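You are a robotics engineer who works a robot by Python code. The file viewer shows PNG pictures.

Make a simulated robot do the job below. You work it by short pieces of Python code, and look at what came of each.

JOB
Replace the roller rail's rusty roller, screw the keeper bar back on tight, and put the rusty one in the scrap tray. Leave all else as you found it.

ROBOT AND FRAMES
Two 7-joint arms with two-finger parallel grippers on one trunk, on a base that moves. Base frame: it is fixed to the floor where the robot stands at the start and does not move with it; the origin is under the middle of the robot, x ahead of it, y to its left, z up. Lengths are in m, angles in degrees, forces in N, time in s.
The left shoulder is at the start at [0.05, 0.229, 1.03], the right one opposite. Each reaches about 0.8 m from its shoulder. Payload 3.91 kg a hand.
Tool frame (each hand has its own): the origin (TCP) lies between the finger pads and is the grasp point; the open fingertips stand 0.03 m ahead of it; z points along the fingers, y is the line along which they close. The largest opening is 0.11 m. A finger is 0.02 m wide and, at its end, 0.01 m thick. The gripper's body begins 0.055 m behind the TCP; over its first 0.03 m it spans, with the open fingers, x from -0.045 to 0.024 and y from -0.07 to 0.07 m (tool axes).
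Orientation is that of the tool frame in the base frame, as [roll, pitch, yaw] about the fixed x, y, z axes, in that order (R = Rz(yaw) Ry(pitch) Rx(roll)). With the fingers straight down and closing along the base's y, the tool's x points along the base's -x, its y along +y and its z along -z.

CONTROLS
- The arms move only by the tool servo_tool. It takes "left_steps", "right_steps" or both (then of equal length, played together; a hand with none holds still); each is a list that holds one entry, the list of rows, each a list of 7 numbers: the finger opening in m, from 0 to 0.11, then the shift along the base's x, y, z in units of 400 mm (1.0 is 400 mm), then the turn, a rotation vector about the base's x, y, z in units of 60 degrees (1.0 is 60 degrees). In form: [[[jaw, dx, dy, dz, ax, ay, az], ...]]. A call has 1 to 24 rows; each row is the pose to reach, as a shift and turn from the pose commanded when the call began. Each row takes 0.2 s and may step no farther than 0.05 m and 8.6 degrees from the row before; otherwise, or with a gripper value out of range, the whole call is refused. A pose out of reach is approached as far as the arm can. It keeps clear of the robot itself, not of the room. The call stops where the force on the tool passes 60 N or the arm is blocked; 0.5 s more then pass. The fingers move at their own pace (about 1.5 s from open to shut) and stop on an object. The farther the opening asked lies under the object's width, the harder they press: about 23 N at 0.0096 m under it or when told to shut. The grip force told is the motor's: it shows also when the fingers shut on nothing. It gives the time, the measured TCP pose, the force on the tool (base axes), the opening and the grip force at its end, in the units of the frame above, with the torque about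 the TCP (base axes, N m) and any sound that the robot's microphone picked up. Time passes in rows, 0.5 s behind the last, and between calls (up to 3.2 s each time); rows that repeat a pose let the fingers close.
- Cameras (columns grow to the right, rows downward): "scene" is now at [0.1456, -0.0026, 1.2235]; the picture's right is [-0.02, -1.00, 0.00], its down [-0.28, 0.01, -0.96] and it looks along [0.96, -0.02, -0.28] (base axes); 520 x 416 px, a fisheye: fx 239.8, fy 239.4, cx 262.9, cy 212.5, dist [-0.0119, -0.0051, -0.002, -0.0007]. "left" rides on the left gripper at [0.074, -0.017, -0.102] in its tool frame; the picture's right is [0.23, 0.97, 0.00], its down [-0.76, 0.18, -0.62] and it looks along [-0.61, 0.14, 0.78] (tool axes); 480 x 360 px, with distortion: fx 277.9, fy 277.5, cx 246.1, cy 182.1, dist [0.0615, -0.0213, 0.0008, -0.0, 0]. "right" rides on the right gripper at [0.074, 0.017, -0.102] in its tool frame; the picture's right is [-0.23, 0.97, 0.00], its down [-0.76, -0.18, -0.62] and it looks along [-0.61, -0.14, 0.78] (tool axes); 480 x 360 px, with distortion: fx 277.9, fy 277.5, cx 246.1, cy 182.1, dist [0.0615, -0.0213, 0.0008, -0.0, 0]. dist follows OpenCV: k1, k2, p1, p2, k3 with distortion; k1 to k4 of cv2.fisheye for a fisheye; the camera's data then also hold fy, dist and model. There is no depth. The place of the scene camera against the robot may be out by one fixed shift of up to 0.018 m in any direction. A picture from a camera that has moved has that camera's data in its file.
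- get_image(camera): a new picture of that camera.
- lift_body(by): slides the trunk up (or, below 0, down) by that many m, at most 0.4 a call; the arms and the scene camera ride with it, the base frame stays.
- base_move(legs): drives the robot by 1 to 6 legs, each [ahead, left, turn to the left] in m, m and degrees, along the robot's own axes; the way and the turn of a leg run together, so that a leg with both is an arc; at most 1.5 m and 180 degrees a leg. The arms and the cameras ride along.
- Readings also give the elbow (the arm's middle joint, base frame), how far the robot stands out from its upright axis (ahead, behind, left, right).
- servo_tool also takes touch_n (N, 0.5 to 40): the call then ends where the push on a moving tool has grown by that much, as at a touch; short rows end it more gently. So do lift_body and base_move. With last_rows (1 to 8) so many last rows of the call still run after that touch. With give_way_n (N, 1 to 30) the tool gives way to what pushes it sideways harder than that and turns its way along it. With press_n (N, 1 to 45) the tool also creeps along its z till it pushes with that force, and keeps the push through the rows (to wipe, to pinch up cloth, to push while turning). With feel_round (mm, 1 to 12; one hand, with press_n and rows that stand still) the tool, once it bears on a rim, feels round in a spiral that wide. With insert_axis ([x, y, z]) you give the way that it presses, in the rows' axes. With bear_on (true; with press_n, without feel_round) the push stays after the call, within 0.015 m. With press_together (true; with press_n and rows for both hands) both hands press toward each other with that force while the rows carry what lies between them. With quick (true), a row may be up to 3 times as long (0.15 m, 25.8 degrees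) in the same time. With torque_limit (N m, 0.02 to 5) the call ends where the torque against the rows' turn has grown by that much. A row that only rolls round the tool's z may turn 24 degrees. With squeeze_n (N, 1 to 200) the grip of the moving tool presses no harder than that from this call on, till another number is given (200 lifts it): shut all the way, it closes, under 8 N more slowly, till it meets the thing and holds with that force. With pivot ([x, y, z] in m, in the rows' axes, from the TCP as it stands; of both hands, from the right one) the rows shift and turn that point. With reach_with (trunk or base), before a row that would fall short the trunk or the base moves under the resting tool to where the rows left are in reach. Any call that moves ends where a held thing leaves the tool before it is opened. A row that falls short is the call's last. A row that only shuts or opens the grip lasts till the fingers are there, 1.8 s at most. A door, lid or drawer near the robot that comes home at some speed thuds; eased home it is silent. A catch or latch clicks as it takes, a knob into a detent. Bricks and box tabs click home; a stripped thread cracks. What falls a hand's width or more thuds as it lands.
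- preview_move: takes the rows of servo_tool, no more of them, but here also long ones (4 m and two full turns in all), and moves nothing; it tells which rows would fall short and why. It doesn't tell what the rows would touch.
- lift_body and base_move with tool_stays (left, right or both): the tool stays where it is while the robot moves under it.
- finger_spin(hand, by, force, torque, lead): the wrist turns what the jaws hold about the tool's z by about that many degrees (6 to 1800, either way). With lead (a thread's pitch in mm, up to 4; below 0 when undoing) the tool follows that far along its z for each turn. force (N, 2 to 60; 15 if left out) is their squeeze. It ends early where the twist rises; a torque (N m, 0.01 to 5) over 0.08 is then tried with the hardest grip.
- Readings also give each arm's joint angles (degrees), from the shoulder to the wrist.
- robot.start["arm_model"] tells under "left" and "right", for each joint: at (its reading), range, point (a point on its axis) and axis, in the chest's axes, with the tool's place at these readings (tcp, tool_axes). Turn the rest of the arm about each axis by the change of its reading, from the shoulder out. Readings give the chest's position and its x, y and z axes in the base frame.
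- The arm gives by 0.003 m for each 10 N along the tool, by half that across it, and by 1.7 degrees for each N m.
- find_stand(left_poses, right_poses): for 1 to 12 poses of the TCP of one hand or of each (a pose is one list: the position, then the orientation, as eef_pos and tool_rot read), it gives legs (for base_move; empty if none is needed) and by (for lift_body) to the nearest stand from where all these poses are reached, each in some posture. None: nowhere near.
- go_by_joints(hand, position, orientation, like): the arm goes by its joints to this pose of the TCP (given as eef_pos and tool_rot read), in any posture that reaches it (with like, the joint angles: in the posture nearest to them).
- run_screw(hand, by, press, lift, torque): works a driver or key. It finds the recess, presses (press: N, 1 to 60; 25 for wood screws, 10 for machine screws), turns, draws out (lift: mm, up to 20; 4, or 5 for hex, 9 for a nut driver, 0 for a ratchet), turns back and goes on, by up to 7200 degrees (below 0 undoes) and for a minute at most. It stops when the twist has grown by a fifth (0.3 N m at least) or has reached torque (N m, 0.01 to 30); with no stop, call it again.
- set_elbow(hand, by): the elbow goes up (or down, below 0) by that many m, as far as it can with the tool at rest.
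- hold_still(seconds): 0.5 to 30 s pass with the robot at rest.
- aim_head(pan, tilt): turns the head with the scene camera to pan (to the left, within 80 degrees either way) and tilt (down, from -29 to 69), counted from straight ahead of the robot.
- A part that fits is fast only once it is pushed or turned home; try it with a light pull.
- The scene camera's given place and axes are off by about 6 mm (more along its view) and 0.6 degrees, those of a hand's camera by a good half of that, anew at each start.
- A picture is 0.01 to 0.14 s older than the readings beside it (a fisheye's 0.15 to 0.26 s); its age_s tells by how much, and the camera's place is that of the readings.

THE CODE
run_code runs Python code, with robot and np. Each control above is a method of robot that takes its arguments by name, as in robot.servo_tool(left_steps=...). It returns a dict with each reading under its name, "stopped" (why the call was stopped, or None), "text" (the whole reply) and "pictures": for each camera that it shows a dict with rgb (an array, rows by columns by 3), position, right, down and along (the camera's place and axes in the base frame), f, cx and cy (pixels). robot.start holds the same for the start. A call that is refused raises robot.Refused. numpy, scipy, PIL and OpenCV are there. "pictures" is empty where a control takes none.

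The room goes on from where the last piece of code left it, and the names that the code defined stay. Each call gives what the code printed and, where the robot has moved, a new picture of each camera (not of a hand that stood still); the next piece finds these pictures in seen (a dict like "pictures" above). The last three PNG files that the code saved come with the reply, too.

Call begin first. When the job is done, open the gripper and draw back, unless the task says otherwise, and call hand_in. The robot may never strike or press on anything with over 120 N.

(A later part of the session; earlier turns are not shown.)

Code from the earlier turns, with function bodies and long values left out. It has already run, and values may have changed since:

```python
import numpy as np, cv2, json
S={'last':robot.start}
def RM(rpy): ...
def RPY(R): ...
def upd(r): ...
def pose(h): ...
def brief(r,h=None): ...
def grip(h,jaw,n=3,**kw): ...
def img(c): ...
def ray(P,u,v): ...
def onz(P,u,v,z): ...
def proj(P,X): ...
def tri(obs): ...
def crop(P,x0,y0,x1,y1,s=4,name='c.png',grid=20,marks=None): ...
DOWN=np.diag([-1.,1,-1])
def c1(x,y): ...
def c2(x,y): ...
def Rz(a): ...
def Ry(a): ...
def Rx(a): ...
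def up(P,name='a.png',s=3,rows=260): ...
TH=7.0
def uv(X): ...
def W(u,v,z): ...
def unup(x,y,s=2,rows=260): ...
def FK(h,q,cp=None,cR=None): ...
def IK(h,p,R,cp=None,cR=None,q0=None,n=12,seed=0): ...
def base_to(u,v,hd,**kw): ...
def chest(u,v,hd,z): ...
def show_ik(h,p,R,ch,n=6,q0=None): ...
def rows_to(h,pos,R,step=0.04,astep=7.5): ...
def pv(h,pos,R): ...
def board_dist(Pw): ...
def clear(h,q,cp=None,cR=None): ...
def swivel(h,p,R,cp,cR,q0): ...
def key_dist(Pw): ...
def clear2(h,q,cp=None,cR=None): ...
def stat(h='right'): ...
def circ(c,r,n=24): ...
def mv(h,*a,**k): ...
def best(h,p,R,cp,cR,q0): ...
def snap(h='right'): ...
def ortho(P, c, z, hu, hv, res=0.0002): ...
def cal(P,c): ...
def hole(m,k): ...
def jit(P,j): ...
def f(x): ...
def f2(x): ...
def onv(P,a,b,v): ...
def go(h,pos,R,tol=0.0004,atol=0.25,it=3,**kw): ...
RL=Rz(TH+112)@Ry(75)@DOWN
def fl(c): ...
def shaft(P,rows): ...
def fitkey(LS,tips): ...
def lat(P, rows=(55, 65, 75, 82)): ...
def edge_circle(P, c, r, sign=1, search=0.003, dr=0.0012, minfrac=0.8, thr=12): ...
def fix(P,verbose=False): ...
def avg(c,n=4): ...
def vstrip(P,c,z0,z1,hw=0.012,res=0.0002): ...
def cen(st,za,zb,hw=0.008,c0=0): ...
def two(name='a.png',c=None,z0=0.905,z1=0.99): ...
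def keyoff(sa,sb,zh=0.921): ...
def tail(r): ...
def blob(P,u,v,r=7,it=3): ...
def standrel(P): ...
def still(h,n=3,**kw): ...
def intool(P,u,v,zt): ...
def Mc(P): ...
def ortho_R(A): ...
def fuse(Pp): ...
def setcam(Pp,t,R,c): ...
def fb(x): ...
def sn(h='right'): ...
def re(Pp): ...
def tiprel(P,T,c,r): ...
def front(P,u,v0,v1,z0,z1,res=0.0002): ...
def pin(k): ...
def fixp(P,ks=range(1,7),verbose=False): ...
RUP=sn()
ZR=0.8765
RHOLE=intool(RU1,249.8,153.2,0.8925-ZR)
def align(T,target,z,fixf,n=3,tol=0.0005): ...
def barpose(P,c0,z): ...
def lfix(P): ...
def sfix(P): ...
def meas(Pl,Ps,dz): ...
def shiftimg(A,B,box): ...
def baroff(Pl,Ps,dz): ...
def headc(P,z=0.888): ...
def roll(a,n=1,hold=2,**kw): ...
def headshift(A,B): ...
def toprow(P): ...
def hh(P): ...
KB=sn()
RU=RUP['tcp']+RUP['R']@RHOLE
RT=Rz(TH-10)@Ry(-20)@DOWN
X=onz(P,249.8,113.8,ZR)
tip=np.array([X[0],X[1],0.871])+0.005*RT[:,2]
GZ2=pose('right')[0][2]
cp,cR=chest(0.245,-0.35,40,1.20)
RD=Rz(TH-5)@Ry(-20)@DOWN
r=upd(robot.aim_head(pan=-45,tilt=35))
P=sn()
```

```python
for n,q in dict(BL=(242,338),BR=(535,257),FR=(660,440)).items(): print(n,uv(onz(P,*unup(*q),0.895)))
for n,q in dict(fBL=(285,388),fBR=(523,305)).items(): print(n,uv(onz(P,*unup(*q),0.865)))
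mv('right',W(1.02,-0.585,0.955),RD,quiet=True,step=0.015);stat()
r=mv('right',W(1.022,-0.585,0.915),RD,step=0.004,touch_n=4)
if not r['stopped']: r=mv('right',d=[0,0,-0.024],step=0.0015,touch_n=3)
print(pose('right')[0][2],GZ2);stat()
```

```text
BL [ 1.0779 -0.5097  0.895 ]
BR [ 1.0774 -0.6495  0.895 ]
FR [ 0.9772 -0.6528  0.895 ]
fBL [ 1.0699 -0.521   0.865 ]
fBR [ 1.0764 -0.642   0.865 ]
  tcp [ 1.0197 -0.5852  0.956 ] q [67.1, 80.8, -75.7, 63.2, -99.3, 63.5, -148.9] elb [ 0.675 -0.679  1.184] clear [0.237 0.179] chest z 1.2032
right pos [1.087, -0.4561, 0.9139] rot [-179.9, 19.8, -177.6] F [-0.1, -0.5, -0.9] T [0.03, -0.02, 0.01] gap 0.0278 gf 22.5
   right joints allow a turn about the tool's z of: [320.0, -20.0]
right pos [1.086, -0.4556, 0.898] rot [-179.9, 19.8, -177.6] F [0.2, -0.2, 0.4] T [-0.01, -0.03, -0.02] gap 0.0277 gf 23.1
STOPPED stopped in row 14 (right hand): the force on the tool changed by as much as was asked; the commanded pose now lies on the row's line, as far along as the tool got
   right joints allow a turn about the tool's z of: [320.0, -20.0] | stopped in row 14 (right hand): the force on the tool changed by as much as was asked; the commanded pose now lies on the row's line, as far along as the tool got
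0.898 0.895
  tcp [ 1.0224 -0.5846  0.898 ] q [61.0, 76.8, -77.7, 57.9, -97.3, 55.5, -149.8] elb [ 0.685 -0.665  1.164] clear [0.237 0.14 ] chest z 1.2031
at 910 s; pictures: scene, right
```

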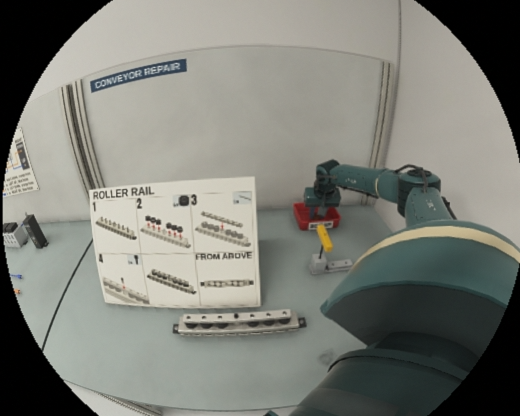

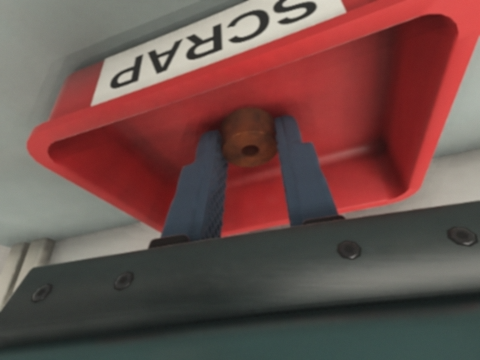

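```python
grip('right',0.05,n=3)
mv('right',d=-0.07*RD[:,2]+np.array([0,0,0.01]),quiet=True,step=0.015)
mv('right',W(0.99,-0.575,1.04),Rz(TH)@Ry(-10)@DOWN,quiet=True,step=0.02);stat()
up(sn(),'a.png',2)
r=upd(robot.lift_body(by=0.05))
mv('right',W(0.90,-0.46,1.20),Rz(TH+10)@Ry(-8)@DOWN,quiet=True,step=0.025,jaw=0.11);stat()
P=sn();up(P,'b.png',2)
```

```text
right pos [1.086, -0.4556, 0.898] rot [-179.9, 19.8, -177.6] F [0.8, 0.9, -0.2] T [0.01, 0.01, 0.03] gap 0.0495 gf 0.0
   right joints allow a turn about the tool's z of: [320.0, -20.0]
  tcp [ 0.9929 -0.574   1.0407] q [75.3, 80.6, -66.7, 64.1, -100.4, 87.6, -156.3] elb [ 0.679 -0.676  1.194] clear [0.25  0.238] chest z 1.2032
  tcp [ 0.901  -0.4591  1.2016] q [85.8, 76.7, -59.4, 87.0, -98.1, 110.4, -142.0] elb [ 0.688 -0.658  1.257] clear [0.268 0.3  ] chest z 1.2533
at 918 s; pictures: scene, right, left, a.png, b.png
```

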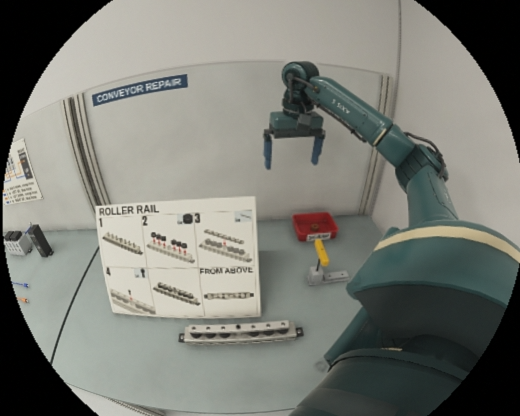

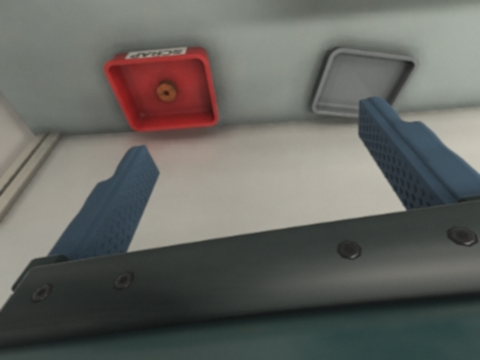

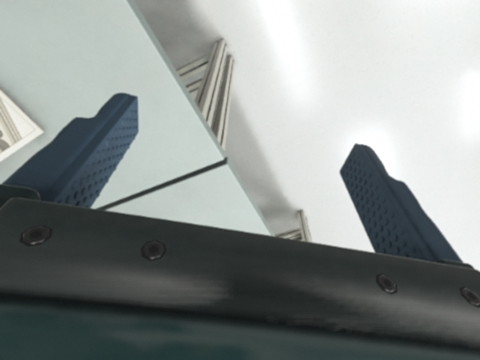

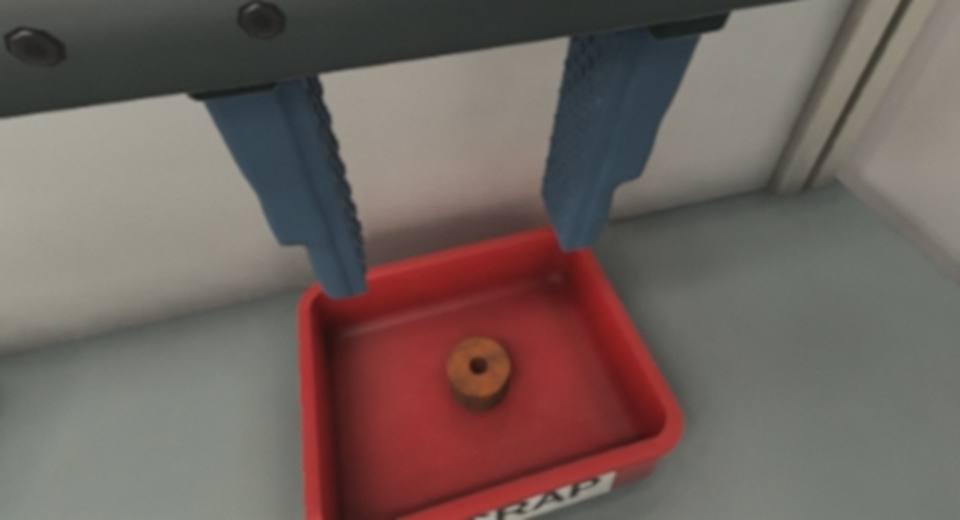

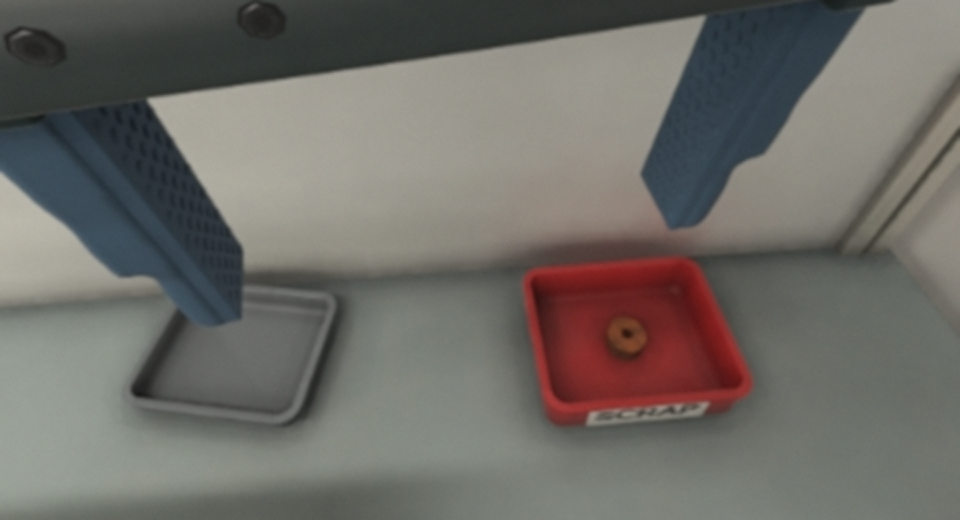

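```python
for n,q in dict(greyBR=(335,295),greyFR=(292,420),redBL=(527,272),redFR=(748,390)).items(): print(n,uv(onz(P,*unup(*q),0.88 if 'grey' in n else 0.895)))
mv('right',W(0.70,-0.28,1.21),Rz(TH+25)@Ry(-8)@DOWN,quiet=True,step=0.03);stat()
r=base_to(0.17,-0.17,41)
r=base_to(0.17,-0.17,5);stat()
r=upd(robot.aim_head(pan=-15,tilt=38))
r=upd(robot.lift_body(by=-0.07))
mv('right',W(0.585,-0.315,1.03),Rz(TH+8)@Ry(-15)@DOWN,quiet=True,step=0.025);stat()
F=sn();up(F,'a.png',3)
Q=fix(F,True)
mv('right',W(0.50,-0.40,1.13),Rz(TH)@DOWN,quiet=True,step=0.025)
r=base_to(0.06,-0.15,5)
P=img('scene');crop(P,110,120,430,320,4,'b.png',0);brief(S['last'])
```

```text
greyBR [ 1.0783 -0.3497  0.88  ]
greyFR [ 0.9785 -0.3325  0.88  ]
redBL [ 1.0804 -0.5124  0.895 ]
redFR [ 0.9759 -0.6523  0.895 ]
  tcp [ 0.7022 -0.2805  1.2098] q [100.9, 58.7, -74.3, 117.7, -80.9, 107.1, -103.8] elb [ 0.725 -0.572  1.293] clear [0.261 0.303] chest z 1.2557
base [ 0.173  -0.1673] 40.9 None [0.435, 0.295, 0.574, 0.549]
base [ 0.1629 -0.1687] 5.5 None [0.435, 0.295, 0.573, 0.55]
  tcp [ 0.5835 -0.3816  1.2098] q [100.9, 58.8, -74.3, 117.7, -80.9, 107.1, -103.9] elb [ 0.432 -0.632  1.293] clear [0.389 0.429] chest z 1.2543
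  tcp [ 0.5853 -0.3122  1.0291] q [87.5, 52.8, -81.6, 126.8, -101.6, 91.3, -109.6] elb [ 0.463 -0.607  1.182] clear [0.298 0.323] chest z 1.1861
1 [-0.61  0.51  0.  ] 4.15 0.17 1.0 True
2 [-0.6   0.67  0.  ] 4.11 0.2 1.0 True
3 [-0.63  0.75  0.  ] 4.15 0.25 1.0 True
4 [-0.69  1.02  0.  ] 4.14 0.35 1.0 True
5 [-0.83  1.11  0.  ] 4.17 0.2 1.0 True
6 [-1.    1.12  0.  ] 4.18 0.2 1.0 True
base [ 0.0624 -0.154 ] 4.9 None [0.357, 0.295, 0.573, 0.576]
left pos [0.328, 0.1689, 1.1274] rot [-179.8, 0.3, -155.5] F [-0.4, 0.6, -0.4] T [0.02, 0.0, 0.02] gap 0.1099 gf 0.1
right pos [0.4407, -0.3332, 1.1311] rot [179.7, 0.0, -173.0] F [-0.2, 0.3, 0.3] T [0.01, -0.02, 0.0] gap 0.1101 gf 0.1
at 933 s; pictures: scene, right, left, a.png, b.png
```

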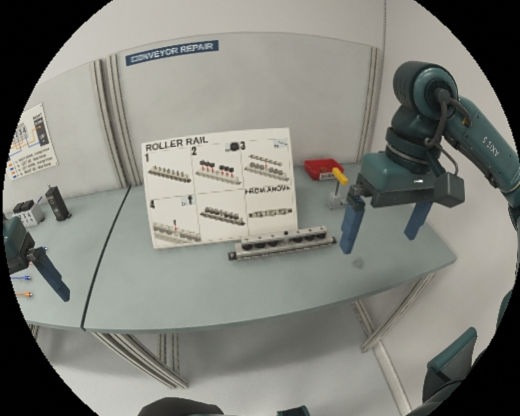

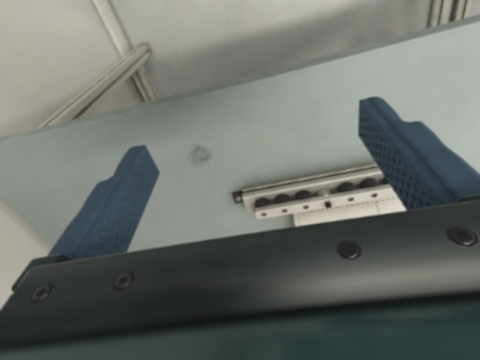

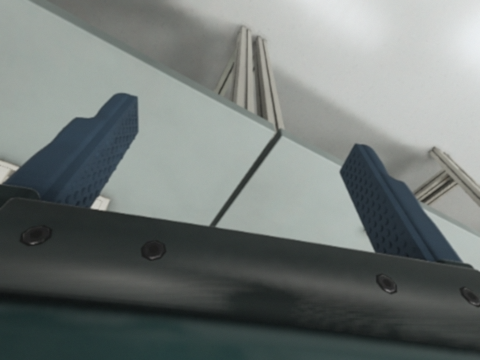

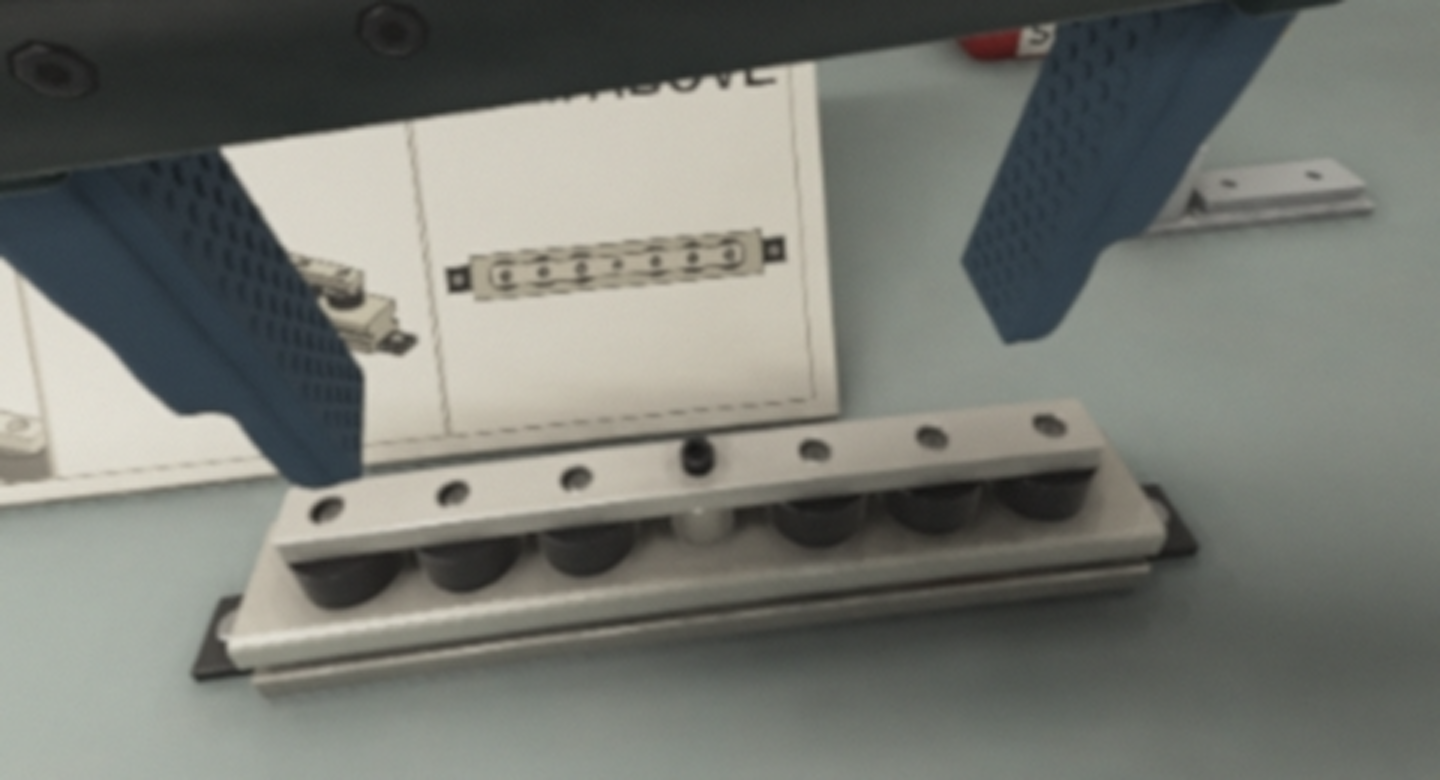

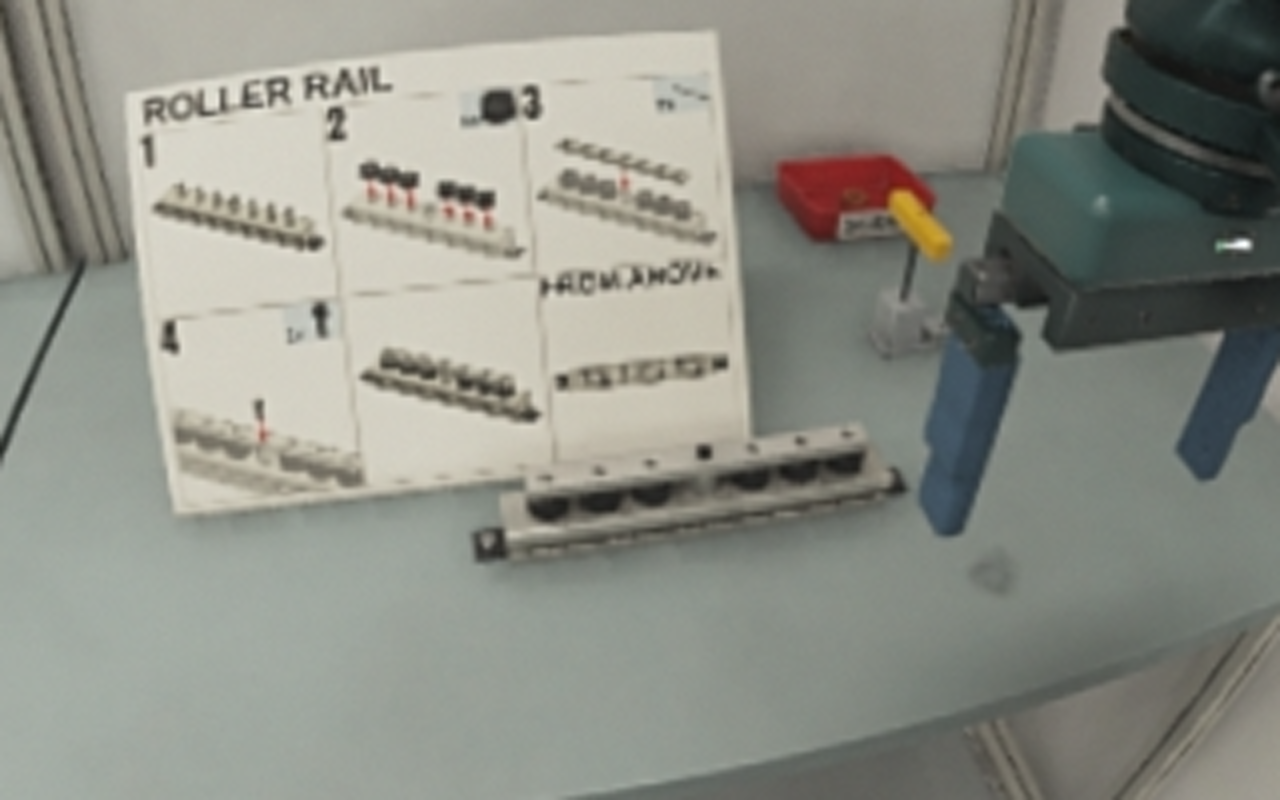

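Request:
hand_in()

```text
Handed in.
```

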